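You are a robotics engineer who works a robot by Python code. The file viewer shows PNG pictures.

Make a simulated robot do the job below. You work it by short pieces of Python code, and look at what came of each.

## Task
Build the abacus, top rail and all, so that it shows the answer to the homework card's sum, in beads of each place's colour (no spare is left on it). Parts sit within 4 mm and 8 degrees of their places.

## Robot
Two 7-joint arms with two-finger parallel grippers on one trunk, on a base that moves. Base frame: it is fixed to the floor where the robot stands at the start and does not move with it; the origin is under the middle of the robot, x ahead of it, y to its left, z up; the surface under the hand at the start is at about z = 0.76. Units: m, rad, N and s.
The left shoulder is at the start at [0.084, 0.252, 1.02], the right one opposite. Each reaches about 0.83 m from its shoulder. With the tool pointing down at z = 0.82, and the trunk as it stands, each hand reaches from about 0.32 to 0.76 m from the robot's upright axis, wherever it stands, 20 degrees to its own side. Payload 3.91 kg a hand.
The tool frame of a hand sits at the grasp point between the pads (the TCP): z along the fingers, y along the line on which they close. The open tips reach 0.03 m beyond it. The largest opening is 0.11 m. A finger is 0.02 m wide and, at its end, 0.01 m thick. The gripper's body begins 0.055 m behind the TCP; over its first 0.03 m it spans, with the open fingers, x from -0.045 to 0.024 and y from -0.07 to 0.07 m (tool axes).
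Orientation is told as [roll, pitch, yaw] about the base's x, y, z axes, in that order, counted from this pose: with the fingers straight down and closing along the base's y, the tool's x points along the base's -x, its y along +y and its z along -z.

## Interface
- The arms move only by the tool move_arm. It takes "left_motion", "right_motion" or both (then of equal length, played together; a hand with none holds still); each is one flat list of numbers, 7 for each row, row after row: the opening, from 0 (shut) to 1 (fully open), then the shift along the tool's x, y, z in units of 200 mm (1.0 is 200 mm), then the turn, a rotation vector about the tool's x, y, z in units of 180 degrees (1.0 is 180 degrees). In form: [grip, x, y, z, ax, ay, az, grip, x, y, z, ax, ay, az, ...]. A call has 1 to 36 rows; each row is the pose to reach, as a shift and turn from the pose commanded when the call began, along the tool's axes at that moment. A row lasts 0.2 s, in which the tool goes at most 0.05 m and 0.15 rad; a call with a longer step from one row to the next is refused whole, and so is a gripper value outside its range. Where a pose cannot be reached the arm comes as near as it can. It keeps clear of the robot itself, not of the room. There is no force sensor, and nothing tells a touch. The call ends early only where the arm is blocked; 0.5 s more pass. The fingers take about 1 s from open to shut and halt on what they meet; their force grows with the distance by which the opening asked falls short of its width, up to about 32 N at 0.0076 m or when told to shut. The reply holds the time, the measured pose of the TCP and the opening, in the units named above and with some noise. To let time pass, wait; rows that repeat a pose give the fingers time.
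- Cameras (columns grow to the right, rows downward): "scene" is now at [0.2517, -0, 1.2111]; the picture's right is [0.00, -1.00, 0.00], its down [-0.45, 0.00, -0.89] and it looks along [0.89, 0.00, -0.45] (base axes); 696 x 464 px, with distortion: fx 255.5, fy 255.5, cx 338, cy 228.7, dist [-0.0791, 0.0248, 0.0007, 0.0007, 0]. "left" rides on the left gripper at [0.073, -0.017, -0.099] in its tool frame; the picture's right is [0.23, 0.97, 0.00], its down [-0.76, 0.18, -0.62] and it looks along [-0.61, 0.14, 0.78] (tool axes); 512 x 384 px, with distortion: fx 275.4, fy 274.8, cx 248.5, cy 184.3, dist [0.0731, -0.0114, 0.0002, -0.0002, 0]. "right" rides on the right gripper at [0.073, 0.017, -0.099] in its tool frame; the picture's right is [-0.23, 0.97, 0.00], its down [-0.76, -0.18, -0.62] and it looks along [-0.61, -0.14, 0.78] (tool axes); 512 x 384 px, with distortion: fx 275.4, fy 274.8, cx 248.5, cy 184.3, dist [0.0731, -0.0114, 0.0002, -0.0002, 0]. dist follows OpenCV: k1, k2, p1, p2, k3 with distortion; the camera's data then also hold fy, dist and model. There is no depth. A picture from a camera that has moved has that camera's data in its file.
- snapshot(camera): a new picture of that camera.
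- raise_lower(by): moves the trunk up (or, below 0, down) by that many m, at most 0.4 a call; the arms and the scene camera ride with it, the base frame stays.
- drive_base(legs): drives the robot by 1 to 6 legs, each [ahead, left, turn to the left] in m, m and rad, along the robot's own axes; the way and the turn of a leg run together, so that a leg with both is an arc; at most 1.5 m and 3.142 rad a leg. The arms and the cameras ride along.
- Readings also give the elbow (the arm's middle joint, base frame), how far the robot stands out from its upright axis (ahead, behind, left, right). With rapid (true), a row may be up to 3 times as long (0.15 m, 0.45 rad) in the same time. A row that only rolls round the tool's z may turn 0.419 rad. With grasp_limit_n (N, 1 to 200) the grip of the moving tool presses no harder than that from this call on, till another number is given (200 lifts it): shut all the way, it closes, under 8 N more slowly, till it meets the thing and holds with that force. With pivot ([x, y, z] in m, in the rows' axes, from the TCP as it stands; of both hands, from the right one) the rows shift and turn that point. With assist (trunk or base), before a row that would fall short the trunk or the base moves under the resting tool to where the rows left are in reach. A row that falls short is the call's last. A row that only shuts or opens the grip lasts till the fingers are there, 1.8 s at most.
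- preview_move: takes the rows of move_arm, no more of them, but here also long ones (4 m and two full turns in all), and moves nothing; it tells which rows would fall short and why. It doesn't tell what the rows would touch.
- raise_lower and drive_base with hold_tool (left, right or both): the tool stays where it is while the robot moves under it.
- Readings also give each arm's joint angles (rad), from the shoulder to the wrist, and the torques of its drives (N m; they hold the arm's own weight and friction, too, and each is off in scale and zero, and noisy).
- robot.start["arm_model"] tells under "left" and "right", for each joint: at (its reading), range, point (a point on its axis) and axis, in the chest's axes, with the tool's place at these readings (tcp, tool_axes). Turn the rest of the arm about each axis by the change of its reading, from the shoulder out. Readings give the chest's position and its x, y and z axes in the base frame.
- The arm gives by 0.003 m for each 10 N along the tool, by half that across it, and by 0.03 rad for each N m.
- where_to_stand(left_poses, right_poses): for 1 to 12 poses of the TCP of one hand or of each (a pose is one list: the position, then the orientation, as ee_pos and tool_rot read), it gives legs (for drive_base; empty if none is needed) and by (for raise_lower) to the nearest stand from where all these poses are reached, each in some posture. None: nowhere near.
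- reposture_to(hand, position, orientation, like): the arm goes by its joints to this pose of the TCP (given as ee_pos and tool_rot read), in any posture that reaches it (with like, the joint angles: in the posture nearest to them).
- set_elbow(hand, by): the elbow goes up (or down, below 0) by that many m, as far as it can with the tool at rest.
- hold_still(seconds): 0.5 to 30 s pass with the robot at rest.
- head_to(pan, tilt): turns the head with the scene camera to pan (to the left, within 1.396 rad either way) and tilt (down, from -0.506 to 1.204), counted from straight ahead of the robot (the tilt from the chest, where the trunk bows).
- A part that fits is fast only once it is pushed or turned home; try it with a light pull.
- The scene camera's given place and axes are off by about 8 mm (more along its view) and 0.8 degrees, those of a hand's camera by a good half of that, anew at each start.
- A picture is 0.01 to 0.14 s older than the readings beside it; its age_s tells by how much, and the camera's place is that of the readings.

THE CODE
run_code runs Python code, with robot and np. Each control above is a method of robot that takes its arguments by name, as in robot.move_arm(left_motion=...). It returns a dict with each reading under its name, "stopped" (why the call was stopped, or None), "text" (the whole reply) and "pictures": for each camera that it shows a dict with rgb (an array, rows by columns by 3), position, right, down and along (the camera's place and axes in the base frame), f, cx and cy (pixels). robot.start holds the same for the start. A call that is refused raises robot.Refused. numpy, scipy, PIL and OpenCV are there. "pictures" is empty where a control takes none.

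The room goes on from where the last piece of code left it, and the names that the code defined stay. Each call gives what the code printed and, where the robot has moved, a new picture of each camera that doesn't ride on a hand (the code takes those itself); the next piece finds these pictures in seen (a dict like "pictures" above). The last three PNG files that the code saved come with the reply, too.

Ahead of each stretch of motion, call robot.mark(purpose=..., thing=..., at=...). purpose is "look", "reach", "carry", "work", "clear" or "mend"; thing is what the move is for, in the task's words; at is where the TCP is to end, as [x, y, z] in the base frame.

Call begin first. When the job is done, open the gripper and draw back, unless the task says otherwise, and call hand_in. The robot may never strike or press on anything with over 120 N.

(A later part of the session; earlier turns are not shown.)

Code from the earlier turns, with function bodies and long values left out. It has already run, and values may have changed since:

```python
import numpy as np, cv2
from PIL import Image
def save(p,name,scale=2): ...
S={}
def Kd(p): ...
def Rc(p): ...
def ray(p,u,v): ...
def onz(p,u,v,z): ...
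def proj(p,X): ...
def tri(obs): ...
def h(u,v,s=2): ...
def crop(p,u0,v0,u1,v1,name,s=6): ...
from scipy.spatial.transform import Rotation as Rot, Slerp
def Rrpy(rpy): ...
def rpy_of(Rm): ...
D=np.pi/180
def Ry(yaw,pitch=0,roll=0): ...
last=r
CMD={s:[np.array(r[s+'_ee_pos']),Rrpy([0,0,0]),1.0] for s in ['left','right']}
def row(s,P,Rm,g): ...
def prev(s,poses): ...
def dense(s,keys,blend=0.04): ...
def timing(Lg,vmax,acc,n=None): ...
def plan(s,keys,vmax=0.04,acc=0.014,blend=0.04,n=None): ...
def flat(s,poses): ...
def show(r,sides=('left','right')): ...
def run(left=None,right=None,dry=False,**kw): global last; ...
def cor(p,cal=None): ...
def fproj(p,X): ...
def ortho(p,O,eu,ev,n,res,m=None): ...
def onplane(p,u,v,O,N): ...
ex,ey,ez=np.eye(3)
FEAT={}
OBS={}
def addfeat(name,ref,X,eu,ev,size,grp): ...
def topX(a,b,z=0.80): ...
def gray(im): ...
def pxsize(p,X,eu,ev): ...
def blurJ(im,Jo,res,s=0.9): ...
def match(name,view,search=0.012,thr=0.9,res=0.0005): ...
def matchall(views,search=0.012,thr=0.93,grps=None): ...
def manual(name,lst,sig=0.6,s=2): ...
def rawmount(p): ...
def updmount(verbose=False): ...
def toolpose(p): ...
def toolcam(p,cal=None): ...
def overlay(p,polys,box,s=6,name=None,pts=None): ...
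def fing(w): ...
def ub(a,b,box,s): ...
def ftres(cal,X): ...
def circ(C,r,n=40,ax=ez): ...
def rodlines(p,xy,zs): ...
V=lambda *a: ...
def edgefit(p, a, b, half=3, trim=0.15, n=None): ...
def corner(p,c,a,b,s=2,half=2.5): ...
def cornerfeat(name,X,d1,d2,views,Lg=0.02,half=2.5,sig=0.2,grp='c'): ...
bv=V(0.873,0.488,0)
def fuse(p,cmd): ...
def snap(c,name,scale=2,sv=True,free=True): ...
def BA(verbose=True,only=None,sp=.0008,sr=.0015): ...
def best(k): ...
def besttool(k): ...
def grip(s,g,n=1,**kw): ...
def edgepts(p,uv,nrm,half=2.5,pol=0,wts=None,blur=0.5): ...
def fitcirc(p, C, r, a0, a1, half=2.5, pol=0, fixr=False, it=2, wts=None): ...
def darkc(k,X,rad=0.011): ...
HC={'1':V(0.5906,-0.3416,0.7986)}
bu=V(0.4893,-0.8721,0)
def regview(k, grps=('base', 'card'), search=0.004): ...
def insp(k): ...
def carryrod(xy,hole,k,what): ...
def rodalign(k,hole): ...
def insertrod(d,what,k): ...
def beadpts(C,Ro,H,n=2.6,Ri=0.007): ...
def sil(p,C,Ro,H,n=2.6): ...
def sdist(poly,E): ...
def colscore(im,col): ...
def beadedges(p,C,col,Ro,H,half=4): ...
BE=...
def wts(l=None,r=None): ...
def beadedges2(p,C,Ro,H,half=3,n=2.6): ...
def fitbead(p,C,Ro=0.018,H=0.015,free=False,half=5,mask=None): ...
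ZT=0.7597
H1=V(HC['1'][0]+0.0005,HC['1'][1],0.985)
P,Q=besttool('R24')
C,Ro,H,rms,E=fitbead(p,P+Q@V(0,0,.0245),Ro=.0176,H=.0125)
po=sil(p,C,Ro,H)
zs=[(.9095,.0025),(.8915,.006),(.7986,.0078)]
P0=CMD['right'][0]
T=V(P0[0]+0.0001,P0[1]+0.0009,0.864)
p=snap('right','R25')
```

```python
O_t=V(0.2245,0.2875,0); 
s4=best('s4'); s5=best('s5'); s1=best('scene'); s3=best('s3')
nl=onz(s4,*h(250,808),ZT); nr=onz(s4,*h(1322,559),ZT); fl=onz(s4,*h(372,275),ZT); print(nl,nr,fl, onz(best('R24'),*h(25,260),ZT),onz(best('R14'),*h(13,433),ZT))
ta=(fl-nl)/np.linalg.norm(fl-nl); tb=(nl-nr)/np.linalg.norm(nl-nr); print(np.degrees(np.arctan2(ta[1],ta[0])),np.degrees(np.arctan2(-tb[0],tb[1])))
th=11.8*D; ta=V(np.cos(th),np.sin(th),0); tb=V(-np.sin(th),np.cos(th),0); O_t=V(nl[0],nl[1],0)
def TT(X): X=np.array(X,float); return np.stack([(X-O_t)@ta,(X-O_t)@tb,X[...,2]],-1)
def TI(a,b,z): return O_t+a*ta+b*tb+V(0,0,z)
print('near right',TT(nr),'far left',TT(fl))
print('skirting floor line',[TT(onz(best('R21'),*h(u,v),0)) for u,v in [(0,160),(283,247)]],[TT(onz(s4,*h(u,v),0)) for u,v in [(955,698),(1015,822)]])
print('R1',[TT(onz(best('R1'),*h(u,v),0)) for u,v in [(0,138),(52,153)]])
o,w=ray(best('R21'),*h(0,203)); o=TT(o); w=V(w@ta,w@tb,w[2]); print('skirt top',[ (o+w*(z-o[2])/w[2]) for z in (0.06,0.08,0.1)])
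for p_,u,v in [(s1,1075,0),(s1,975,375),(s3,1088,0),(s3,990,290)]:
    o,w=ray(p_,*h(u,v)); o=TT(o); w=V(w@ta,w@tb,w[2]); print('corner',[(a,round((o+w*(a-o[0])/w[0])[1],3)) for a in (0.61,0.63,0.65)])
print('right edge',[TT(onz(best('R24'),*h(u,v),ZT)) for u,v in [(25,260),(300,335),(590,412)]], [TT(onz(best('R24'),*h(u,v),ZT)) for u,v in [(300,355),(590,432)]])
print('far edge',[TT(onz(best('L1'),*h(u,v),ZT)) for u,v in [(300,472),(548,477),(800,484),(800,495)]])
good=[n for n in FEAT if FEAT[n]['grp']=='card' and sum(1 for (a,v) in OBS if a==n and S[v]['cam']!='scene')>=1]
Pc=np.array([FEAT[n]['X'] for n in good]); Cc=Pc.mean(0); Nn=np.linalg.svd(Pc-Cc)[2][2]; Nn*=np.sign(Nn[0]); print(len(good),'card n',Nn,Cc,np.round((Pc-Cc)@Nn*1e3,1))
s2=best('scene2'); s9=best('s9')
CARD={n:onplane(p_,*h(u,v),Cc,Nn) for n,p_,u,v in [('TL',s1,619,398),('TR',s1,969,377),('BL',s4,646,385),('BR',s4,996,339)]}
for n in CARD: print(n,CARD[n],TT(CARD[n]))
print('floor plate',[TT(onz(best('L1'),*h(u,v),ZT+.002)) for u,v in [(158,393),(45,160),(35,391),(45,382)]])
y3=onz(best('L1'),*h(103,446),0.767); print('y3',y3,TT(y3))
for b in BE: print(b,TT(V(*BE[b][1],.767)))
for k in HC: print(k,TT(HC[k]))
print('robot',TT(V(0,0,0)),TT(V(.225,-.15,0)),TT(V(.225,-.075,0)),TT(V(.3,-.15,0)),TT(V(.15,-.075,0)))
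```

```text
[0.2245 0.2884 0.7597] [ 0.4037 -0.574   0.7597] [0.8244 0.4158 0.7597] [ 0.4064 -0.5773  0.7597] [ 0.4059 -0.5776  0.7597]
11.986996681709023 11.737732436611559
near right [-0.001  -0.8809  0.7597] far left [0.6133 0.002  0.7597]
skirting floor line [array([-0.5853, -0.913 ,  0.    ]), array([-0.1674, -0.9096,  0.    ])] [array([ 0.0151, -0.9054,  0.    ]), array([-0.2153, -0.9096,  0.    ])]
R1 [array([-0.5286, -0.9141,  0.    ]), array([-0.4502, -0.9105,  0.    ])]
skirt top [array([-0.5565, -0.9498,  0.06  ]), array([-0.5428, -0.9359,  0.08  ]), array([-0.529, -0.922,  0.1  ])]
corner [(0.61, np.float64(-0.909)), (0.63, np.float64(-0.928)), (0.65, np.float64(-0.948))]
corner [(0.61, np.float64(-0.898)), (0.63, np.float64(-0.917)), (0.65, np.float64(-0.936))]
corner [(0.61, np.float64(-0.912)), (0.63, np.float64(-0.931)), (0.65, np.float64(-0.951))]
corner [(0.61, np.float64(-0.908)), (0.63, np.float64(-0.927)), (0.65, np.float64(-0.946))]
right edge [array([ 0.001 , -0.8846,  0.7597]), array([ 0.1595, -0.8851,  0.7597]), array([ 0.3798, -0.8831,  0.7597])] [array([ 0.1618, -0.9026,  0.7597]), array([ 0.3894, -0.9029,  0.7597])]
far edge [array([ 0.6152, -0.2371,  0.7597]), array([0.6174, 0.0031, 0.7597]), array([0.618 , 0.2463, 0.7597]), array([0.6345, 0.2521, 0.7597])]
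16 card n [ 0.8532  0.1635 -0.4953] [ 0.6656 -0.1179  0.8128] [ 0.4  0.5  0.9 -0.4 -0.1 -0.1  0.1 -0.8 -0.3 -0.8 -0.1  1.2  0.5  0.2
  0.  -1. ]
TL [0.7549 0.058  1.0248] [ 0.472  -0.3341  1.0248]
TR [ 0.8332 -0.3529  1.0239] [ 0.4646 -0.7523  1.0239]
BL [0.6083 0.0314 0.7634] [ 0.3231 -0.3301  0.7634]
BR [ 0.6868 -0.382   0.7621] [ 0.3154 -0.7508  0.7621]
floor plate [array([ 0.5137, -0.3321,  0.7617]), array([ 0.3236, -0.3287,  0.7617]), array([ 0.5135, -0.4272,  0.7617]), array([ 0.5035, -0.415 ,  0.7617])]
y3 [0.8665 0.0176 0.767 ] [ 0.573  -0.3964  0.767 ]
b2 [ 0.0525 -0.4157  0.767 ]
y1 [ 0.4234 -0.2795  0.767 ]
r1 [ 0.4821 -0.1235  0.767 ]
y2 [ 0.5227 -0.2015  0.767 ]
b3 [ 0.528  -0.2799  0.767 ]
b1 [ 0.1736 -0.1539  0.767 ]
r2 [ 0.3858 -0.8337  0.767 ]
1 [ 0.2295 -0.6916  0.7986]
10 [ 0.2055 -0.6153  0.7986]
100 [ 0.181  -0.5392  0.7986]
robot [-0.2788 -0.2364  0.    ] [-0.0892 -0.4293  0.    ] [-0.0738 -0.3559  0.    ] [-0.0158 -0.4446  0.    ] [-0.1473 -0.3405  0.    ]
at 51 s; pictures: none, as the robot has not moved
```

```python
AM=robot.start['arm_model']
def chestT(r): return np.array(r['chest position']),np.array(r['chest axes']).T
def fk(s,q,ch):
    m=AM[s]; Rm=np.eye(3); t=np.zeros(3); pts=[];axs=[]
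    for i in range(7):
        a=np.array(m['axis'][i]);a=a/np.linalg.norm(a); c=np.array(m['point'][i]); pts.append(Rm@c+t); axs.append(Rm@a)
        Ri=Rot.from_rotvec(a*(q[i]-m['at'][i])).as_matrix(); t=t+Rm@(c-Ri@c); Rm=Rm@Ri
    P=Rm@np.array(m['tcp'])+t; Q=Rm@np.array(m['tool_axes']).T; c0,C=ch
    return C@P+c0,C@Q,np.array(pts)@C.T+c0,np.array(axs)@C.T
def ik(s,q,P,Q,ch,k0=0.0,it=12):
    q=np.array(q,float); rg=np.array(AM[s]['range']); mid=rg.mean(1); hw=(rg[:,1]-rg[:,0])/2
    for i in range(it):
        p,Rm,pts,axs=fk(s,q,ch); e=np.r_[P-p,Rot.from_matrix(Q@Rm.T).as_rotvec()]
        J=np.vstack([np.cross(axs,p-pts).T,axs.T]); Jp=J.T@np.linalg.inv(J@J.T+1e-5*np.eye(6)); dq=Jp@e
        if i==0 and k0: dq+=(np.eye(7)-Jp@J)@(-k0*((q-mid)/hw)**3)
        q=np.clip(q+dq*min(1,0.3/np.abs(dq).max()),rg[:,0],rg[:,1])
        if np.abs(e).max()<1e-5: break
    return q,np.abs(e).max()
ch=chestT(last)
for k in ['right','R1','R2','R4','R13','R17','R21','R24','R25']:
    rd=S[k]['rd']; P,Q,pts,axs=fk('right',rd['right_joint angles'],chestT(rd)); print(k,np.round((P-rd['right_ee_pos'])*1e3,1),'elbow',rd['right_elbow'],TT(pts[3]),'stands',rd['stands out'])
def simpath(s,q,poses,ch,k0=0):
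    out=[]
    for P,Q,g in poses:
        q,e=ik(s,q,P,Q,ch,k0); out.append((q,e))
    return out
keep={s:list(CMD[s]) for s in CMD}
for k0 in [0,0.05,0.2]:
  for a,b in [('right','R1'),('R1','R2'),('R2','R4'),('R12','R13'),('R20','R21'),('R23','R24')]:
    ra,rb=S[a]['rd'],S[b]['rd']; CMD['right']=[np.array(ra['right_ee_pos']),Rrpy(ra['right_tool_rot']),0]
    o=simpath('right',ra['right_joint angles'],plan('right',[(np.array(rb['right_ee_pos']),Rrpy(rb['right_tool_rot']),0)]),ch,k0)
    print(k0,a,b,np.round(o[-1][0]-rb['right_joint angles'],2),np.round(fk('right',o[-1][0],ch)[2][3]-rb['right_elbow'],3))
CMD.update(keep)
```

```text
right [ 0.4 -0.9 -1.1] elbow [0.3386, -0.4615, 1.0681] [-0.0402 -0.7579  1.0696] stands [0.438, 0.318, 0.463, 0.536]
R1 [-1.7  1.3 -2.6] elbow [0.3942, -0.3106, 1.1296] [ 0.0422 -0.6223  1.1279] stands [0.559, 0.318, 0.567, 0.373]
R2 [-1.4  1.3 -1.5] elbow [0.4071, -0.3181, 1.0728] [ 0.0535 -0.6308  1.0737] stands [0.569, 0.318, 0.567, 0.38]
R4 [-0.7 -0.6  0.8] elbow [0.3227, -0.4832, 1.073] [-0.0649 -0.7758  1.0706] stands [0.646, 0.318, 0.567, 0.551]
R13 [ 2.1  0.5 -0.8] elbow [0.4118, -0.2842, 1.0755] [ 0.067  -0.5986  1.0745] stands [0.559, 0.318, 0.567, 0.344]
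R17 [ 1.8 -0.2 -0.1] elbow [0.4113, -0.2496, 1.0752] [ 0.0753 -0.564   1.0768] stands [0.552, 0.318, 0.567, 0.318]
R21 [ 1.3  0.4 -0.5] elbow [0.374, -0.4143, 1.0599] [ 0.0034 -0.7174  1.0602] stands [0.552, 0.318, 0.567, 0.48]
R24 [ 1.1  1.6 -1.5] elbow [0.3254, -0.4705, 1.0999] [-0.0595 -0.7643  1.0979] stands [0.648, 0.318, 0.567, 0.54]
R25 [-0.2  0.6 -0.5] elbow [0.3164, -0.4854, 1.0435] [-0.0646 -0.778   1.0446] stands [0.648, 0.318, 0.567, 0.556]
0 right R1 [-0.16 -0.02  0.22 -0.   -0.15  0.17  0.04] [ 0.013  0.004 -0.046]
0 R1 R2 [-0.  0.  0.  0. -0.  0. -0.] [-0.    -0.001  0.001]
0 R2 R4 [ 0.04 -0.   -0.06 -0.    0.03 -0.02 -0.  ] [-0.004  0.001  0.003]
0 R12 R13 [-0.03  0.    0.04  0.01 -0.03  0.03  0.01] [ 0.001 -0.001 -0.01 ]
0 R20 R21 [-0.05  0.01  0.05  0.   -0.02  0.04 -0.  ] [-0.    -0.001 -0.011]
0 R23 R24 [ 0.04  0.   -0.06 -0.    0.03 -0.02 -0.01] [-0.006 -0.002  0.005]
0.05 right R1 [-0.13 -0.01  0.17 -0.   -0.12  0.14  0.03] [ 0.011  0.002 -0.036]
0.05 R1 R2 [-0.01  0.    0.01  0.   -0.01  0.01  0.  ] [-0.    -0.001 -0.001]
0.05 R2 R4 [ 0.01 -0.   -0.01 -0.    0.01 -0.   -0.  ] [-0.003  0.001 -0.002]
0.05 R12 R13 [-0.05  0.01  0.06  0.01 -0.05  0.05  0.01] [ 0.002 -0.002 -0.015]
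0.05 R20 R21 [-0.08  0.01  0.08  0.   -0.03  0.07 -0.  ] [ 0.    -0.002 -0.019]
0.05 R23 R24 [-0.01  0.    0.02 -0.   -0.01  0.01 -0.  ] [-0.003 -0.002 -0.004]
0.2 right R1 [-0.07 -0.    0.09 -0.   -0.06  0.07  0.02] [ 0.006 -0.    -0.019]
0.2 R1 R2 [-0.03  0.    0.04  0.   -0.03  0.03  0.  ] [ 0.001 -0.002 -0.006]
0.2 R2 R4 [-0.04 -0.    0.07 -0.   -0.03  0.03  0.  ] [-0.001  0.001 -0.012]
0.2 R12 R13 [-0.07  0.01  0.09  0.01 -0.07  0.07  0.02] [ 0.003 -0.002 -0.021]
0.2 R20 R21 [-0.14  0.01  0.13  0.   -0.04  0.12  0.  ] [ 0.    -0.003 -0.034]
0.2 R23 R24 [-0.08  0.    0.13 -0.   -0.07  0.06  0.01] [ 0.001 -0.002 -0.017]
at 51 s; pictures: none, as the robot has not moved
```

```python
pl=best('L1')
for u,v in [(45,382),(0,312)]:
    o,w=ray(pl,*h(u,v)); o=TT(o); w=V(w@ta,w@tb,w[2]); print('strut',o+w*(-0.415-o[1])/w[1])
print('neighbour card',TT(onz(pl,*h(930,295),ZT)),TT(onz(pl,*h(820,468),ZT)))
def sbox(X,c,hs,Rm=None):
    d=X-c
    if Rm is not None: d=d@Rm
    q=np.abs(d)-hs; return np.linalg.norm(np.maximum(q,0),axis=1)+np.minimum(q.max(1),0)
def slab(p0,p1,b0,b1,t=0.002):
    u=V(p1[0]-p0[0],0,p1[1]-p0[1]); Lg=np.linalg.norm(u); u/=Lg
    return V((p0[0]+p1[0])/2,(b0+b1)/2,(p0[1]+p1[1])/2),V(Lg/2,abs(b1-b0)/2,t),np.array([u,ey,np.cross(u,ey)]).T
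def rz(a): return Rot.from_euler('z',a).as_matrix()
bang=np.arctan2(bu@tb,bu@ta)
ENV={'card':slab((0.319,0.762),(0.470,1.026),-0.753,-0.330,0.003),'plate':(V(0.417,-0.541,0.761),V(0.098,0.211,0.002),None),'strut':slab((0.505,0.762),(0.425,0.947),-0.67,-0.413,0.003),
 'base':(TT(HC['10']-bv*0.014)-V(0,0,0.02),V(0.14,0.06,0.02),rz(bang)),'stand':(TT(V(0.502,0.010,0.773)),V(0.022,0.062,0.014),None),
 'ncard':slab((0.31,0.762),(0.48,1.04),0.19,0.65,0.01)}
WALLB,WALLA=-0.915,0.625
def clear(Xb,rad,skip=()):
    X=TT(Xb); d={'rwall':X[:,1]-WALLB,'fwall':WALLA-X[:,0],'table':sbox(X,V(0.307,0,0.73),V(0.307,0.885,0.03))}
    for k,(c,hs,Rm) in ENV.items(): d[k]=sbox(X,c,hs,Rm)
    for k in HC:
        c=TT(HC[k]); d['rod'+k]=np.hypot(np.linalg.norm(X[:,:2]-c[:2],axis=1),np.maximum(X[:,2]-0.904,0))-0.006
    return {k:float((v-rad).min()) for k,v in d.items() if k not in skip}
def boxpts(x,y,z,st=0.01):
    g=[np.linspace(a,b,max(2,int(np.ceil((b-a)/st))+1)) for a,b in (x,y,z)]; G=np.stack(np.meshgrid(*g,indexing='ij'),-1)
    m=np.ones(G.shape[:3],bool); m[1:-1,1:-1,1:-1]=False; return G[m]
BODY=boxpts((-0.045,0.024),(-0.07,0.07),(-0.118,-0.055))
def handpts(s,w):
    sg=1 if s=='right' else -1
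    cam=np.array([[0.078,sg*0.018,-0.106],[0.06,sg*0.014,-0.122],[0.042,sg*0.01,-0.135]])
    fg=np.vstack([boxpts((-.01,.01),(w/2,w/2+.01),(0.005,0.03),.005),boxpts((-.012,.012),(w/2,w/2+.02),(-0.055,0.005),.008)]); fg=np.vstack([fg,fg*[1,-1,1]])
    fl=np.array([[0,0,z] for z in (-0.125,-0.14,-0.155)])
    return {'body':(BODY,0),'cam':(cam,V(0.024,0.012,0.012)),'fing':(fg,0),'flange':(fl,0.04)}
def armpts(s,q,ch):
    P,Q,pts,axs=fk(s,q,ch); sh,el,wr=pts[1],pts[3],pts[5]; t=np.linspace(0,1,12)[:,None]
    return {'wrist':(wr+np.linspace(-.025,.025,3)[:,None]*axs[5],0.047),'fore':(el+(wr-el)*t*0.68,0.066),'elbow':(el[None],0.072),'upper':(sh+(el-sh)*t,0.066)}
def check(s,P,Q,g,q=None,ch=None,skipf=('table','plate')):
    out=[]
    for n,(X,rad) in handpts(s,g*0.11).items():
        for k,v in clear(P+X@Q.T,rad,skipf if n=='fing' else ()).items(): out.append((round(v*1e3),n,k))
    if q is not None:
        for n,(X,rad) in armpts(s,q,ch).items():
            for k,v in clear(X,rad).items(): out.append((round(v*1e3),n,k))
    return sorted(out)
def Rtilt(az,tilt,flip=False):
    # fingers point toward azimuth az (deg, base frame), leaning by tilt from straight down; closing line level
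    return Ry(az,-tilt) if not flip else Ry(az-180,tilt)
def grasp(C,Q,zc=0.0015):
    # TCP such that the lowest finger corner is zc above the table and the bead's equator lies well on the pad
    t=np.arccos(-Q[2,2]); sx=np.sign(-Q[2,0]) if t>1e-3 else 0; hgt=C[2]-ZT-zc
    best_=None
    for x in np.arange(0,0.0071,0.0005):
        z=0.03-(hgt-(0.01-x)*np.sin(t))/np.cos(t); m=min(0.03-z,(0.01-x))
        if best_ is None or m>best_[0]+1e-9: best_=(m,V(sx*x,0,z))
    return C-Q@best_[1],best_[1]
r2=V(*BE['r2'][1],0.7672); q0=last['right_joint angles']
for flip in [False,True]:
  for tilt in [25,35,45]:
    for az in [10,0,-10,-20,-30]:
        Q=Rtilt(az,tilt,flip); P,off=grasp(r2,Q)
        o=simpath('right',q0,plan('right',[(V(0.59,-0.34,0.97),Ry(-45),.5),(P+V(-.05,0.02,0.1),Q,.5),(P,Q,.5)]),ch); q,e=o[-1]
        print(flip,tilt,az,np.round(off*1e3,1),'e',round(e,4),np.round(q,2),check('right',P,Q,.5,q,ch)[:4])
```

```text
strut [ 0.5035 -0.415   0.7617]
strut [ 0.4372 -0.415   0.7604]
neighbour card [0.4057 0.26   0.7597] [0.5943 0.2561 0.7597]
False 25 10 [ 5.5  0.  25.5] e 0.5022 [ 2.06  0.47 -1.42  0.28 -1.52  1.1  -3.  ] [(10, 'body', 'card'), (11, 'body', 'rwall'), (15, 'wrist', 'rwall'), (32, 'fing', 'card')]
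False 25 0 [ 5.5  0.  25.5] e 0.1991 [ 2.08  0.54 -1.54  0.47 -1.56  1.05 -3.  ] [(4, 'body', 'card'), (10, 'body', 'rwall'), (26, 'fing', 'card'), (28, 'wrist', 'rwall')]
False 25 -10 [ 5.5  0.  25.5] e 0.0 [ 2.09  0.55 -1.59  0.54 -1.63  1.05 -2.96] [(-1, 'body', 'card'), (12, 'body', 'rwall'), (22, 'fing', 'card'), (35, 'fing', 'rwall')]
False 25 -20 [ 5.5  0.  25.5] e 0.0 [ 2.1   0.53 -1.62  0.54 -1.7   1.06 -2.73] [(-2, 'body', 'card'), (16, 'body', 'rwall'), (22, 'fing', 'card'), (27, 'fore', 'rod1')]
False 25 -30 [ 5.5  0.  25.5] e 0.0 [ 2.11  0.48 -1.65  0.49 -1.74  1.09 -2.54] [(-2, 'body', 'card'), (18, 'fore', 'rod1'), (21, 'body', 'rwall'), (24, 'flange', 'card')]
False 35 10 [ 5.5  0.  25.8] e 0.259 [ 2.01  0.73 -1.47  0.77 -1.55  0.87 -3.  ] [(10, 'body', 'card'), (12, 'body', 'rwall'), (14, 'wrist', 'rwall'), (32, 'fing', 'card')]
False 35 0 [ 5.5  0.  25.8] e 0.0 [ 2.06  0.74 -1.59  0.86 -1.66  0.83 -2.98] [(3, 'body', 'card'), (14, 'body', 'rwall'), (25, 'fing', 'card'), (30, 'cam', 'base')]
False 35 -10 [ 5.5  0.  25.8] e 0.0 [ 2.08  0.73 -1.65  0.9  -1.8   0.85 -2.68] [(-3, 'body', 'card'), (17, 'fing', 'card'), (18, 'body', 'rwall'), (18, 'cam', 'base')]
False 35 -20 [ 5.5  0.  25.8] e 0.0 [ 2.1   0.7  -1.7   0.91 -1.9   0.91 -2.42] [(-2, 'body', 'card'), (12, 'cam', 'base'), (14, 'fing', 'card'), (24, 'body', 'rwall')]
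False 35 -30 [ 5.5  0.  25.8] e 0.0 [ 2.12  0.64 -1.73  0.87 -1.97  0.98 -2.2 ] [(-3, 'body', 'card'), (12, 'cam', 'base'), (14, 'fore', 'rod1'), (19, 'fing', 'card')]
False 45 10 [ 6.   0.  25.5] e 0.162 [ 1.98  0.85 -1.53  0.97 -1.55  0.63 -3.  ] [(11, 'body', 'card'), (12, 'body', 'rwall'), (14, 'wrist', 'rwall'), (25, 'cam', 'table')]
False 45 0 [ 6.   0.  25.5] e 0.0 [ 2.04  0.85 -1.65  1.06 -1.82  0.61 -2.78] [(4, 'body', 'card'), (14, 'cam', 'base'), (17, 'body', 'rwall'), (23, 'fing', 'card')]
False 45 -10 [ 6.   0.  25.5] e 0.0 [ 2.08  0.82 -1.71  1.1  -2.04  0.68 -2.4 ] [(-4, 'cam', 'base'), (-3, 'body', 'card'), (14, 'fing', 'card'), (15, 'wrist', 'rod1')]
False 45 -20 [ 6.   0.  25.5] e 0.0 [ 2.1   0.78 -1.76  1.1  -2.18  0.79 -2.12] [(-13, 'cam', 'base'), (-3, 'body', 'card'), (-2, 'wrist', 'rod1'), (9, 'fing', 'card')]
False 45 -30 [ 6.   0.  25.5] e 0.0 [ 2.12  0.71 -1.8   1.07 -2.24  0.9  -1.91] [(-13, 'cam', 'base'), (-6, 'wrist', 'rod1'), (-3, 'body', 'card'), (9, 'fore', 'rod1')]
True 25 10 [-5.5  0.  25.5] e 0.0 [ 2.08  0.46 -1.55  0.27 -1.4   1.08 -0.42] [(10, 'body', 'card'), (12, 'body', 'rwall'), (15, 'wrist', 'rwall'), (32, 'fing', 'card')]
True 25 0 [-5.5  0.  25.5] e 0.0 [ 2.09  0.54 -1.6   0.47 -1.51  1.04 -0.08] [(3, 'body', 'card'), (14, 'body', 'rwall'), (26, 'fing', 'card'), (28, 'wrist', 'rwall')]
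True 25 -10 [-5.5  0.  25.5] e 0.0 [ 2.1   0.55 -1.63  0.54 -1.6   1.04  0.19] [(-2, 'body', 'card'), (19, 'body', 'rwall'), (22, 'fing', 'card'), (33, 'cam', 'rwall')]
True 25 -20 [-5.5  0.  25.5] e 0.0 [ 2.11  0.53 -1.65  0.54 -1.68  1.06  0.42] [(-2, 'body', 'card'), (22, 'fing', 'card'), (26, 'body', 'rwall'), (27, 'fore', 'rod1')]
True 25 -30 [-5.5  0.  25.5] e 0.0 [ 2.11  0.48 -1.66  0.49 -1.74  1.09  0.61] [(-3, 'body', 'card'), (18, 'fore', 'rod1'), (24, 'flange', 'card'), (27, 'fing', 'card')]
True 35 10 [-5.5  0.  25.8] e 0.0 [ 2.05  0.73 -1.57  0.77 -1.47  0.84 -0.18] [(10, 'body', 'card'), (12, 'body', 'rwall'), (14, 'wrist', 'rwall'), (32, 'fing', 'card')]
True 35 0 [-5.5  0.  25.8] e 0.0 [ 2.07  0.74 -1.62  0.86 -1.64  0.82  0.16] [(3, 'body', 'card'), (17, 'body', 'rwall'), (25, 'fing', 'card'), (34, 'fing', 'rwall')]
True 35 -10 [-5.5  0.  25.8] e 0.0 [ 2.08  0.73 -1.65  0.9  -1.8   0.85  0.46] [(-3, 'body', 'card'), (17, 'fing', 'card'), (25, 'body', 'rwall'), (36, 'fing', 'rwall')]
True 35 -20 [-5.5  0.  25.8] e 0.0 [ 2.09  0.7  -1.66  0.91 -1.93  0.92  0.72] [(-3, 'body', 'card'), (14, 'fing', 'card'), (28, 'fore', 'rod1'), (31, 'wrist', 'rod1')]
True 35 -30 [-5.5  0.  25.8] e 0.0 [ 2.09  0.65 -1.67  0.87 -2.01  1.    0.93] [(-3, 'body', 'card'), (13, 'fore', 'rod1'), (19, 'fing', 'card'), (23, 'flange', 'card')]
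True 45 10 [-6.   0.  25.5] e 0.0 [ 2.    0.85 -1.58  0.97 -1.52  0.61 -0.09] [(12, 'body', 'rwall'), (13, 'body', 'card'), (14, 'wrist', 'rwall'), (27, 'body', 'base')]
True 45 0 [-6.   0.  25.5] e 0.0 [ 2.03  0.85 -1.63  1.06 -1.83  0.62  0.36] [(4, 'body', 'card'), (20, 'body', 'base'), (20, 'body', 'rwall'), (23, 'fing', 'card')]
True 45 -10 [-6.   0.  25.5] e 0.0 [ 2.04  0.83 -1.64  1.1  -2.07  0.7   0.72] [(-3, 'body', 'card'), (14, 'fing', 'card'), (14, 'wrist', 'rod1'), (27, 'body', 'base')]
True 45 -20 [-6.   0.  25.5] e 0.0 [ 2.04  0.78 -1.64  1.1  -2.23  0.83  0.98] [(-3, 'body', 'card'), (-2, 'wrist', 'rod1'), (9, 'fing', 'card'), (29, 'fore', 'rod1')]
True 45 -30 [-6.   0.  25.5] e 0.0 [ 2.04  0.72 -1.63  1.07 -2.31  0.96  1.17] [(-6, 'wrist', 'rod1'), (-3, 'body', 'card'), (8, 'fore', 'rod1'), (14, 'fing', 'card')]
at 51 s; pictures: none, as the robot has not moved
```

```python
ims=[]
for k in ['R4','R14','R24','R25']:
    p=best(k); o=TT(p['position'])
    im,ok=ortho(p,TI(0.15,-0.90,0.7597),ta,-tb,300,0.001,120); g=gray(im); g[~ok]=np.nan
    ims.append(np.clip((im-30)*2.5,0,255).astype(np.uint8)); print(k,o)
Image.fromarray(np.vstack(ims)).resize((900,1440),Image.BICUBIC).save('a.png')
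def drawmodel(k,kh,s,name,box,sc=4):
    p=best(k); rd=S[kh]['rd']; P,Q=besttool(kh); pts=[];polys=[]
    for z in (-0.055,-0.118):
        polys.append((fproj(p,P+np.array([[-.045,-.07,z],[.024,-.07,z],[.024,.07,z],[-.045,.07,z],[-.045,-.07,z]])@Q.T),(255,255,0)))
    hp=handpts(s,.04); ap=armpts(s,rd[s+'_joint angles'],chestT(rd))
    for n,(X,rad) in list(ap.items())+[('cam',(P+hp['cam'][0]@Q.T,hp['cam'][1])),('fl',(P+hp['flange'][0]@Q.T,.04))]:
        for i,x in enumerate(X):
            if n in('fore','upper') and i%4!=3: continue
            w=x-p['position']; rr=rad[i] if hasattr(rad,'__len__') else rad; dd=np.linalg.norm(w)
            uv=fproj(p,circ(x-w/dd*rr*rr/dd,rr*np.sqrt(max(0,1-(rr/dd)**2)),40,w/dd)); 
            if (uv>-900).all(): polys.append((uv,(255,0,0)))
    overlay(p,polys,box,sc,name)
drawmodel('s3','R1','right','b.png',(250,0,696,300),3)
drawmodel('s8','R21','right','c.png',(330,50,696,350),3)
```

```text
R4 [ 0.2075 -0.6301  1.0151]
R14 [ 0.1852 -0.5558  1.005 ]
R24 [ 0.2093 -0.6323  1.0734]
R25 [ 0.2101 -0.6306  0.9535]
at 51 s; pictures: a.png, b.png, c.png
```

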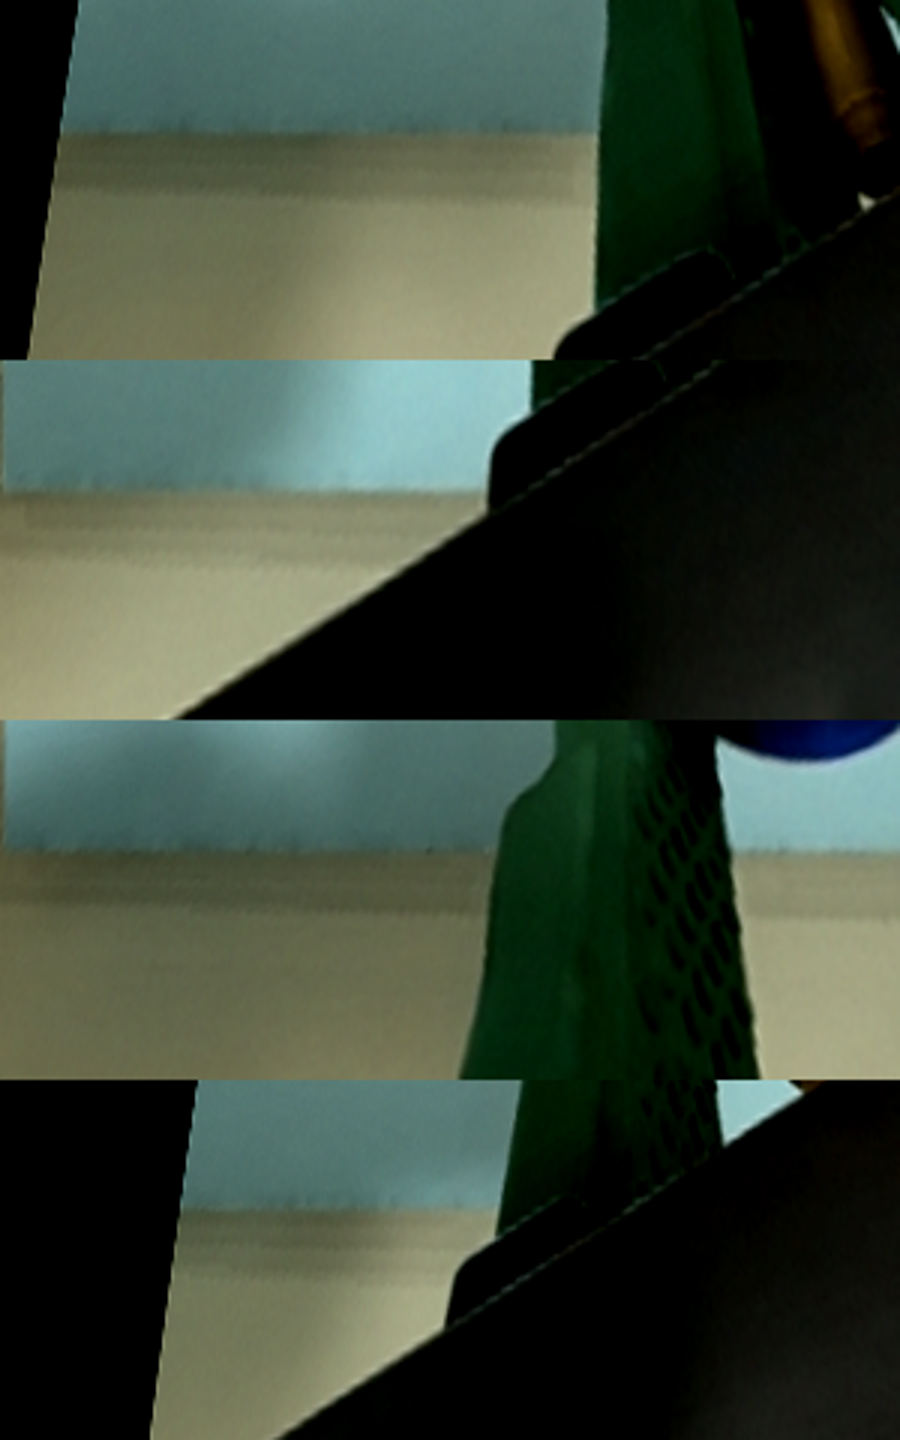

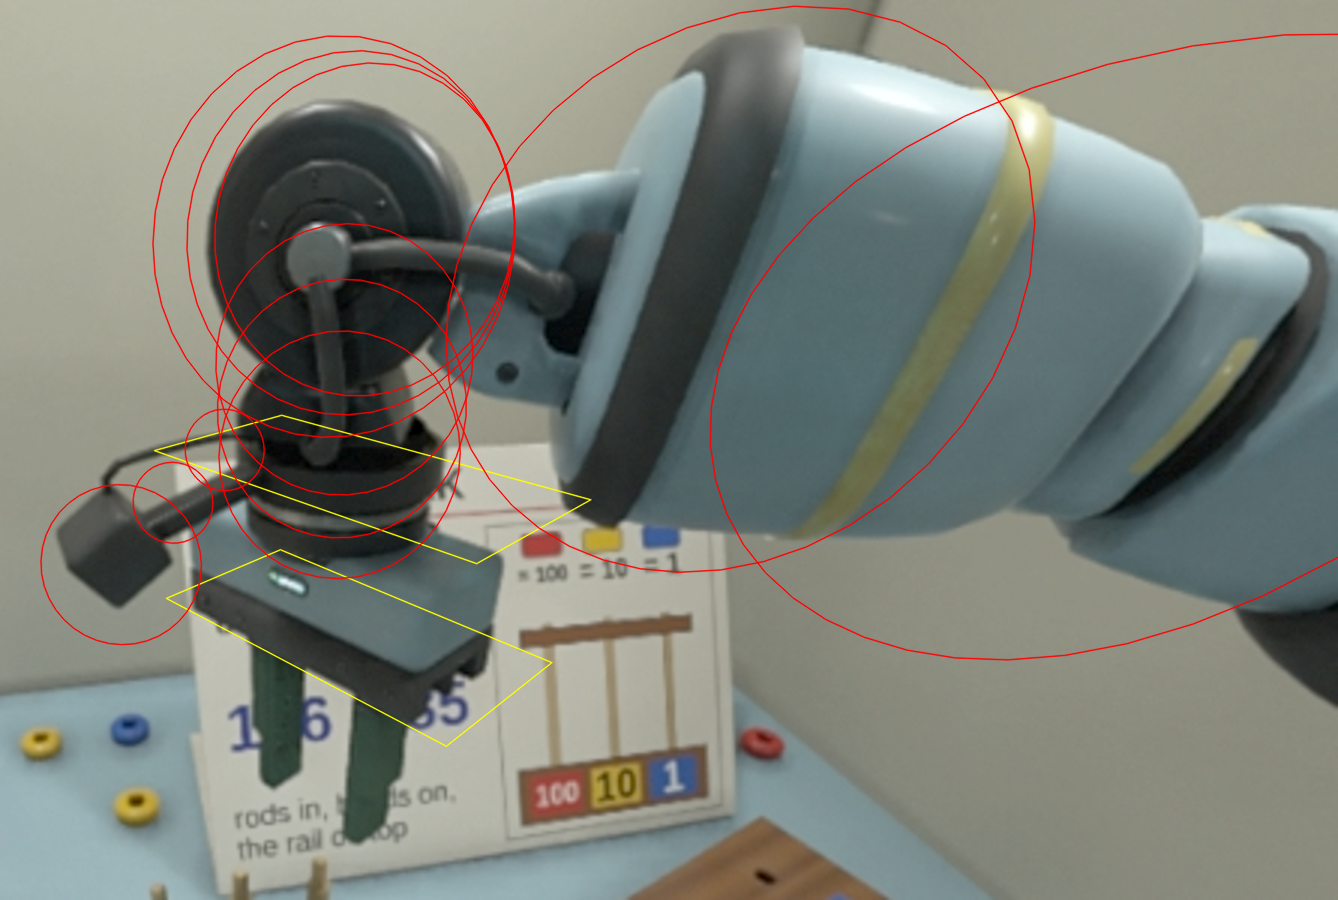

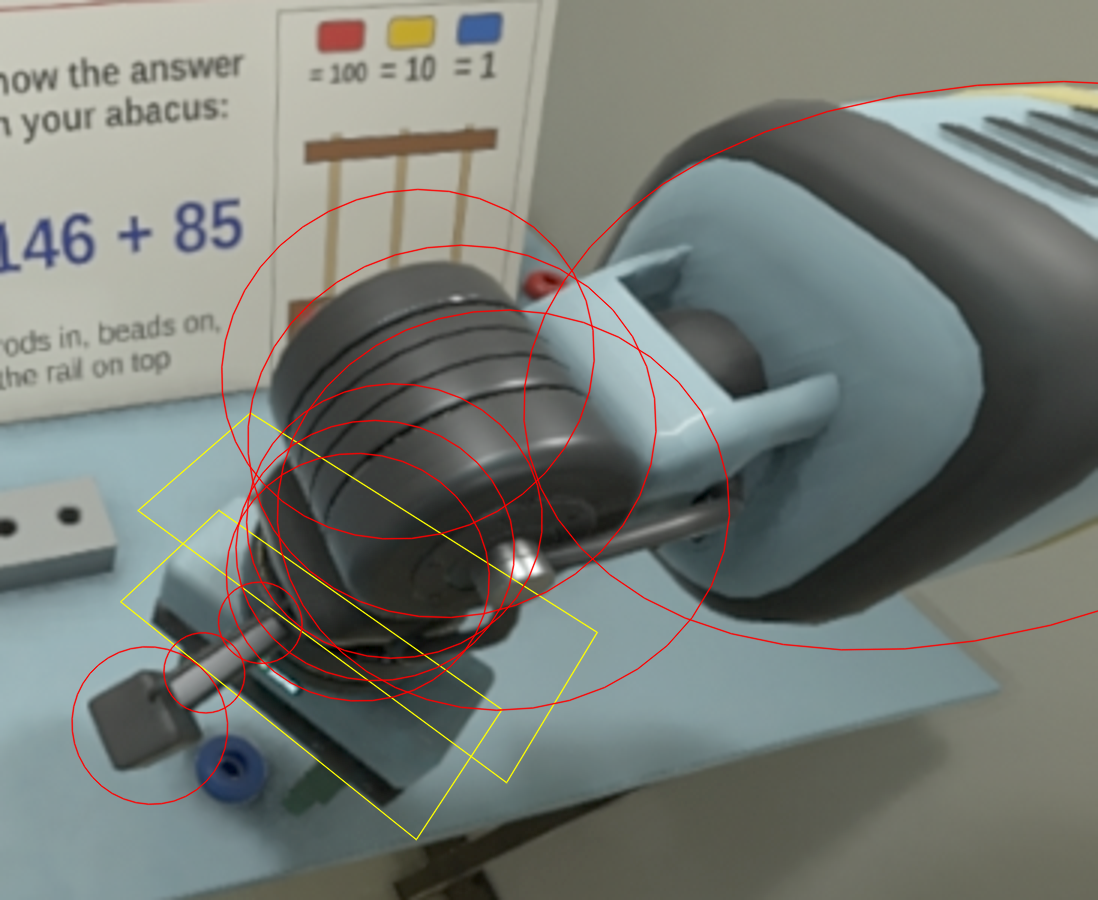

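```python
BODY=boxpts((-0.04,0.024),(-0.06,0.06),(-0.095,-0.055))
def pathcheck(s,poses,q0=None,ch_=None,n=5,skipf=('table','plate'),ignore=()):
    q0=last[s+'_joint angles'] if q0 is None else q0; ch_=ch_ or chestT(last)
    o=simpath(s,q0,poses,ch_); worst={}
    for i,((P,Q,g),(q,e)) in enumerate(zip(poses,o)):
        for v,a,b in check(s,P,Q,g,q,ch_,skipf):
            if (a,b) in ignore: continue
            if (a,b) not in worst or v<worst[(a,b)][0]: worst[(a,b)]=(v,i)
    rg=np.array(AM[s]['range']); qs=np.array([x[0] for x in o]); mg=np.minimum(qs-rg[:,0],rg[:,1]-qs).min(0)
    print(len(poses),'rows; ik err',round(max(x[1] for x in o),4),'q end',np.round(o[-1][0],2),'limit margin',np.round(mg,2),'max dq',np.round(np.abs(np.diff(qs,axis=0)).max(),2) if len(qs)>1 else 0)
    print('   ',sorted([(v,a,b,i) for (a,b),(v,i) in worst.items()])[:n]); return o[-1][0]
Qr=Rtilt(3,40,True); Pr,offr=grasp(r2,Qr); print(Pr,offr)
P0=CMD['right'][0]; pre=Pr-Qr[:,2]*0.06+V(0,0,0.01)
keys=[(V(P0[0],P0[1],0.985),Ry(-50),0.5),(V(0.645,-0.42,0.975),Ry(-140,20),0.5),(V(0.68,-0.45,0.90),Qr,0.5),(pre,Qr,0.5)]
po=plan('right',keys,blend=[0.025,0.05,0.04]); q1=pathcheck('right',po,n=8); run(right=po,dry=True)
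keep={s:list(CMD[s]) for s in CMD}
CMD['right']=list(po[-1]); po2=plan('right',[(Pr,Qr,.5)]); q2=pathcheck('right',po2,q1)
for az in [-10,5,20]:
    CMD['right']=list(po2[-1]); CMD['right'][2]=0.32
    Qp=Rtilt(az,40,True); Ph=V(*HC['100'][:2],0.95)-Qp@offr
    po3=plan('right',[(pre,Qr,.32),(V(0.68,-0.44,0.975),Qr,.32),(Ph+V(0,0,.02),Qp,.32),(Ph,Qp,.32),(Ph-V(0,0,.14),Qp,.32)]); print(az); q3=pathcheck('right',po3,q2,n=7)
    CMD.update({s:list(keep[s]) for s in keep}); print(prev('right',[(x[0],x[1]) for x in (po[3::3]+po2[-1:]+po3[1::2])]))
CMD.update(keep)
```

```text
[ 0.7602 -0.4494  0.7906] [-0.0055  0.      0.0259]
26 rows; ik err 0.0 q end [ 2.18  0.97 -1.67  1.24 -1.73  0.81  0.3 ] limit margin [0.49 1.22 0.9  1.05 1.11 0.2  1.24] max dq 0.15
    [(-6, 'fing', 'rod1', 0), (16, 'body', 'rod1', 0), (30, 'fing', 'card', 25), (31, 'elbow', 'rwall', 21), (32, 'body', 'rwall', 25), (32, 'wrist', 'rwall', 17), (37, 'fore', 'rwall', 21), (37, 'upper', 'rwall', 21)]
PREVIEW: every row is in reach
5 rows; ik err 0.0 q end [ 2.06  0.8  -1.65  0.95 -1.64  0.7   0.15] limit margin [0.8  1.21 0.9  0.92 1.14 1.21 2.71] max dq 0.1
    [(16, 'body', 'card', 4), (26, 'fing', 'card', 2), (27, 'body', 'rwall', 3), (30, 'wrist', 'rwall', 4), (34, 'fing', 'rwall', 4)]
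-10
20 rows; ik err 0.0 q end [ 2.29  0.83 -1.84  2.34 -2.34  1.49  1.77] limit margin [0.39 1.22 0.72 0.17 0.52 0.41 1.23] max dq 0.16
    [(5, 'fing', 'base', 19), (12, 'fing', 'rod100', 15), (17, 'body', 'card', 0), (23, 'body', 'rod100', 18), (27, 'body', 'rwall', 0), (31, 'elbow', 'rwall', 7), (31, 'wrist', 'rwall', 0)]
every row is in reach
5
19 rows; ik err 0.0 q end [ 2.26  0.96 -1.81  2.36 -2.37  1.29  1.48] limit margin [0.41 1.23 0.75 0.14 0.49 0.59 1.53] max dq 0.15
    [(5, 'fing', 'base', 18), (12, 'fing', 'rod100', 14), (17, 'body', 'card', 0), (23, 'body', 'rod100', 17), (27, 'body', 'rwall', 0), (28, 'elbow', 'rwall', 8), (31, 'wrist', 'rwall', 0)]
every row is in reach
20
19 rows; ik err 0.0 q end [ 2.22  1.08 -1.77  2.35 -2.3   1.07  1.13] limit margin [0.43 1.23 0.79 0.16 0.57 0.76 1.87] max dq 0.14
    [(5, 'fing', 'base', 18), (12, 'fing', 'rod100', 14), (17, 'body', 'card', 0), (23, 'body', 'rod100', 17), (26, 'elbow', 'rwall', 8), (27, 'body', 'rwall', 0), (31, 'wrist', 'rwall', 0)]
every row is in reach
at 51 s; pictures: scene
```

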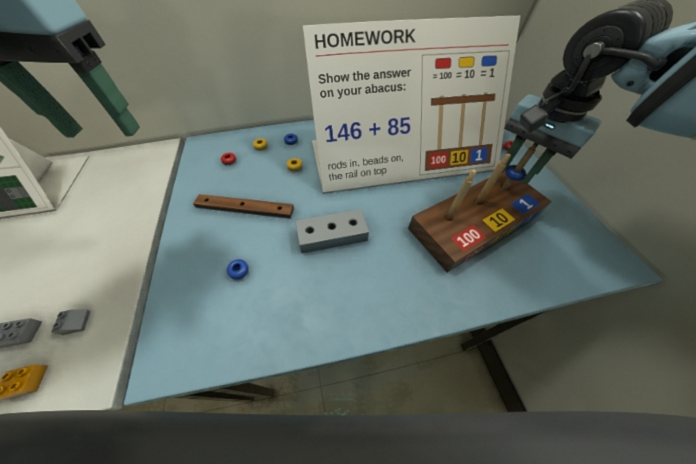

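```python
robot.mark(purpose="clear",thing="blue bead",at=[P0[0],P0[1],0.965])
r=grip('right',0.5)
snap('right','R26',sv=False)
po=plan('right',keys,blend=[0.025,0.05,0.04]); q1=pathcheck('right',po,n=4)
robot.mark(purpose="reach",thing="red bead",at=Pr.tolist())
r=run(right=po); print(TT(r['right_elbow']),r['stands out'])
p=snap('right','R27'); snap('scene','s11',sv=False); crop(S['s11'],400,20,696,280,'a.png',4)
```

```text
t 51.5 stopped None
right [ 0.5922 -0.341   0.8625] err mm [ 1.  -0.3 -1.5] rot [ -0.06   0.17 -45.03] w 0.055 q [2.29, 0.869, -1.649, 1.463, -1.497, 1.59, -1.765] tq [18.48, -1.52, 7.35, -0.96, 0.03, 0.02, -0.09]
right joints allow a turn about the tool's z of: [4.712, -1.222] | trunk travel left (down, up): [-0.28, 0.235] | robot x, y, heading: [0.0025, 0.0006, 0.003] | chest position: [0.0676, 0.0005, 1.031]
26 rows; ik err 0.0 q end [ 2.18  0.97 -1.67  1.24 -1.73  0.81  0.3 ] limit margin [0.49 1.22 0.9  1.05 1.11 0.2  1.24] max dq 0.15
    [(16, 'body', 'rod1', 0), (20, 'fing', 'rod1', 0), (30, 'fing', 'card', 25), (31, 'elbow', 'rwall', 21)]
t 57.1 stopped None
right [ 0.7224 -0.4527  0.8452] err mm [ 0.7 -1.3 -1.4] rot [  -0.06   40.16 -176.81] w 0.055 q [2.187, 0.967, -1.689, 1.23, -1.714, 0.791, 0.29] tq [18.32, -0.91, 6.94, -0.72, -0.29, -0.94, -0.04]
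right joints allow a turn about the tool's z of: [2.618, -3.316] | trunk travel left (down, up): [-0.28, 0.235] | robot x, y, heading: [0.0025, 0.0006, 0.003] | chest position: [0.0675, 0.0005, 1.0313]
[-0.0901 -0.7922  1.017 ] [0.751, 0.318, 0.567, 0.575]
at 57 s; pictures: scene, R27.png, a.png
```

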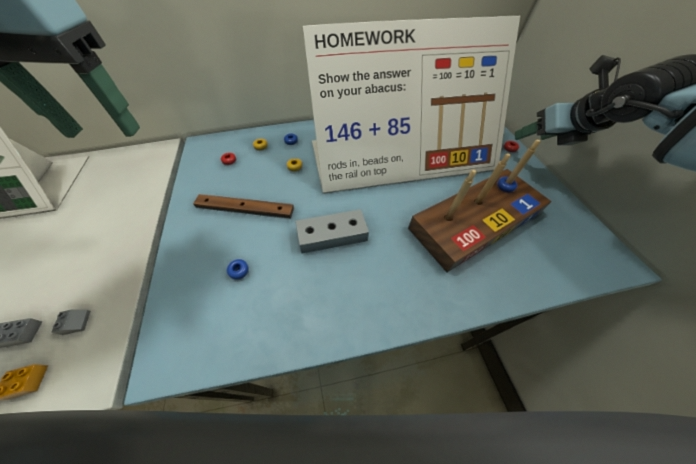

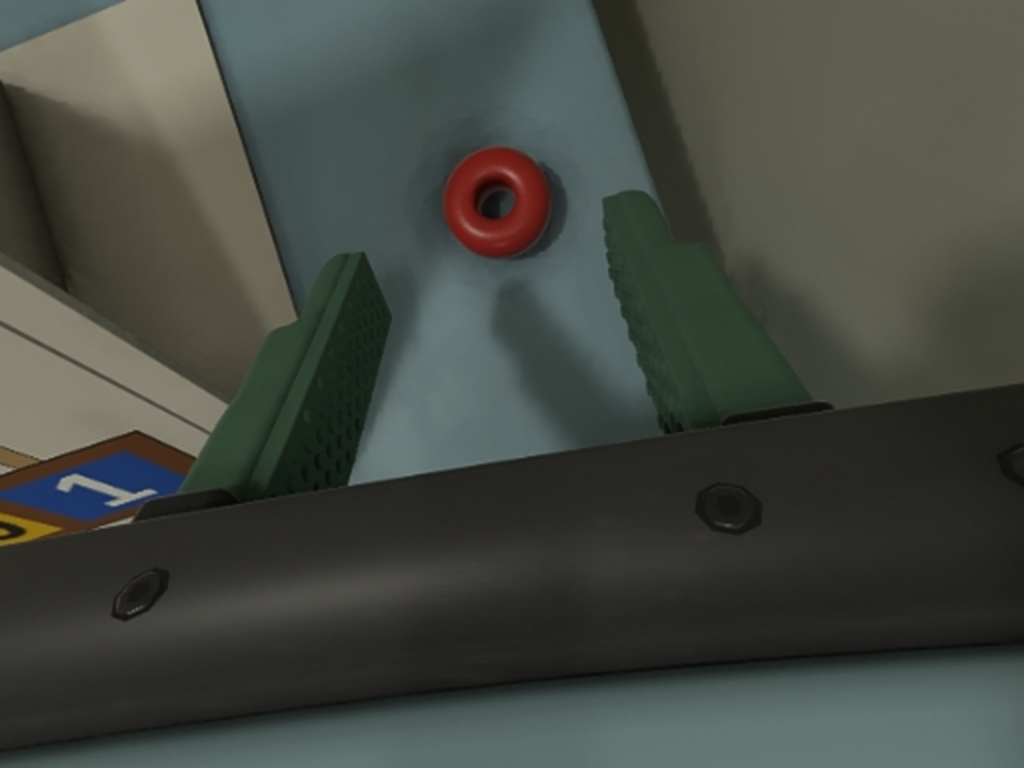

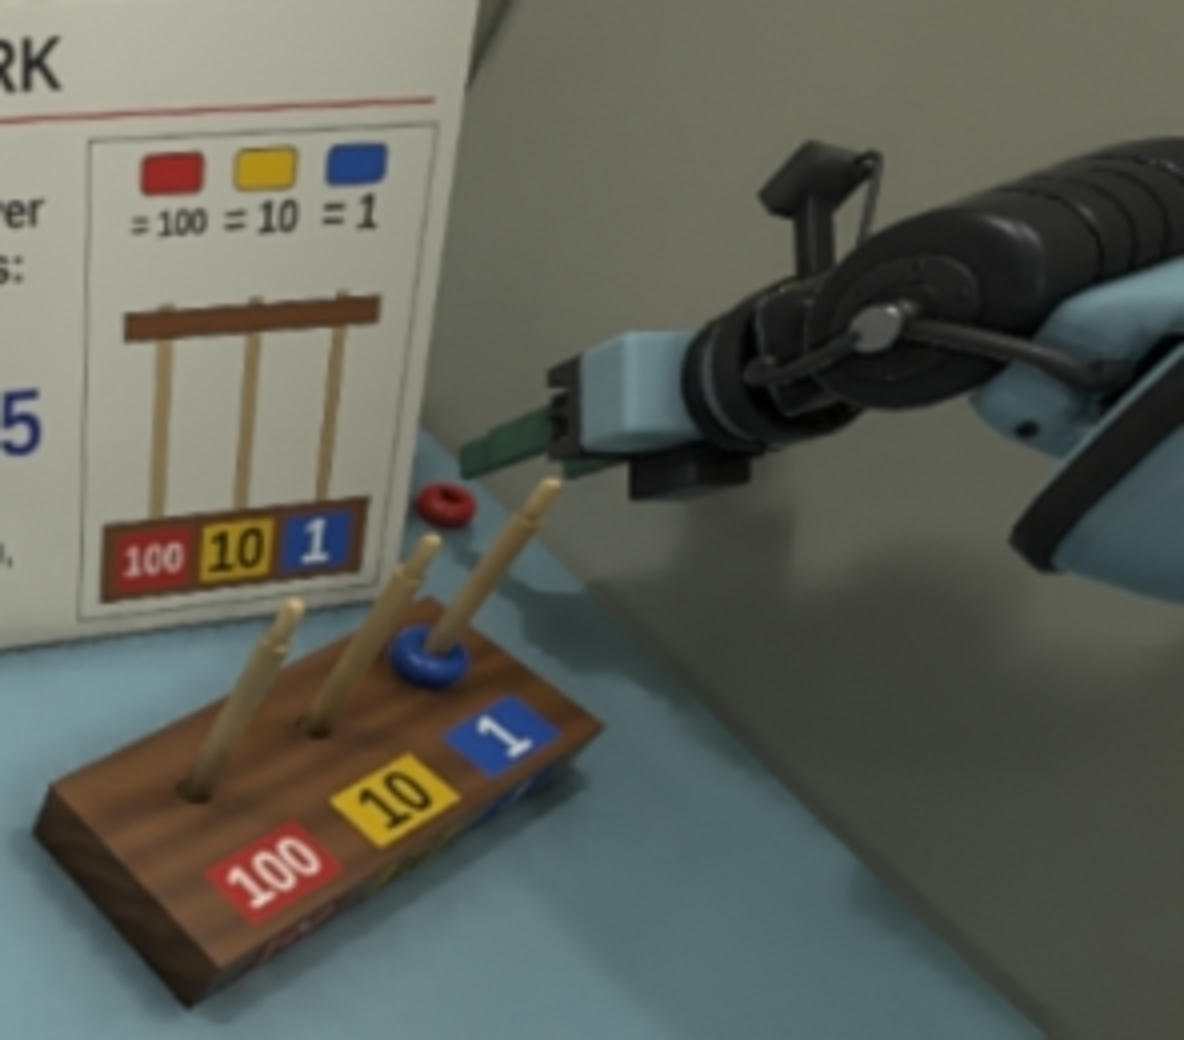

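```python
BODY=boxpts((-0.045,0.024),(-0.06,0.06),(-0.095,-0.055))
p=best('R27'); P,Q=besttool('R27'); print(P,rpy_of(Q)/D)
C0=onz(p,*h(497,202),0.7672)
C,Ro,H,rms,E=fitbead(p,C0,Ro=.018,H=.013,free=False); print(C,Ro,H,rms)
C_,Ro_,H_,rms,E=fitbead(p,C0,Ro=.018,H=.013,free=True); print(C_,Ro_,H_,rms,TT(C_))
po=sil(p,C,.018,.013)
overlay(p,[(np.r_[po,po[:1]],(255,255,255))],(205,60,295,145),9,'a.png',pts=[(e,(255,255,0)) for e in E])
print('plate edge',[TT(onz(p,*h(u,v),ZT+.002)) for u,v in [(196,2),(298,318)]],'table edge',[TT(onz(p,*h(u,v),ZT)) for u,v in [(592,2),(660,205)]])
Pr,offr=grasp(C,Qr); print(Pr,offr); po2=plan('right',[(Pr-Qr[:,2]*0.01+V(0,0,.008),Qr,.48),(Pr,Qr,.48)],vmax=0.02,acc=0.008); pathcheck('right',po2,n=6)
```

```text
[ 0.7224 -0.452   0.8453] [  -0.033    40.0612 -176.9053]
[ 0.7743 -0.4488  0.7672] 0.018 0.013 0.305909211393228
[ 0.7744 -0.4487  0.7672] 0.01794508505904182 0.010025892052851187 0.09848574567317314 [ 0.3875 -0.834   0.7672]
plate edge [array([ 0.4984, -0.753 ,  0.7617]), array([ 0.3758, -0.7509,  0.7617])] table edge [array([ 0.442 , -0.8864,  0.7597]), array([ 0.3686, -0.8859,  0.7597])]
[ 0.7618 -0.4494  0.7906] [-0.0055  0.      0.0259]
6 rows; ik err 0.0 q end [ 2.07  0.8  -1.67  0.94 -1.62  0.69  0.14] limit margin [0.78 1.2  0.88 0.9  1.15 1.22 2.71] max dq 0.09
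    [(16, 'body', 'card', 4), (26, 'body', 'rwall', 4), (27, 'fing', 'card', 1), (30, 'wrist', 'rwall', 4), (34, 'body', 'base', 5), (35, 'fing', 'rwall', 4)]
at 57 s; pictures: a.png
```

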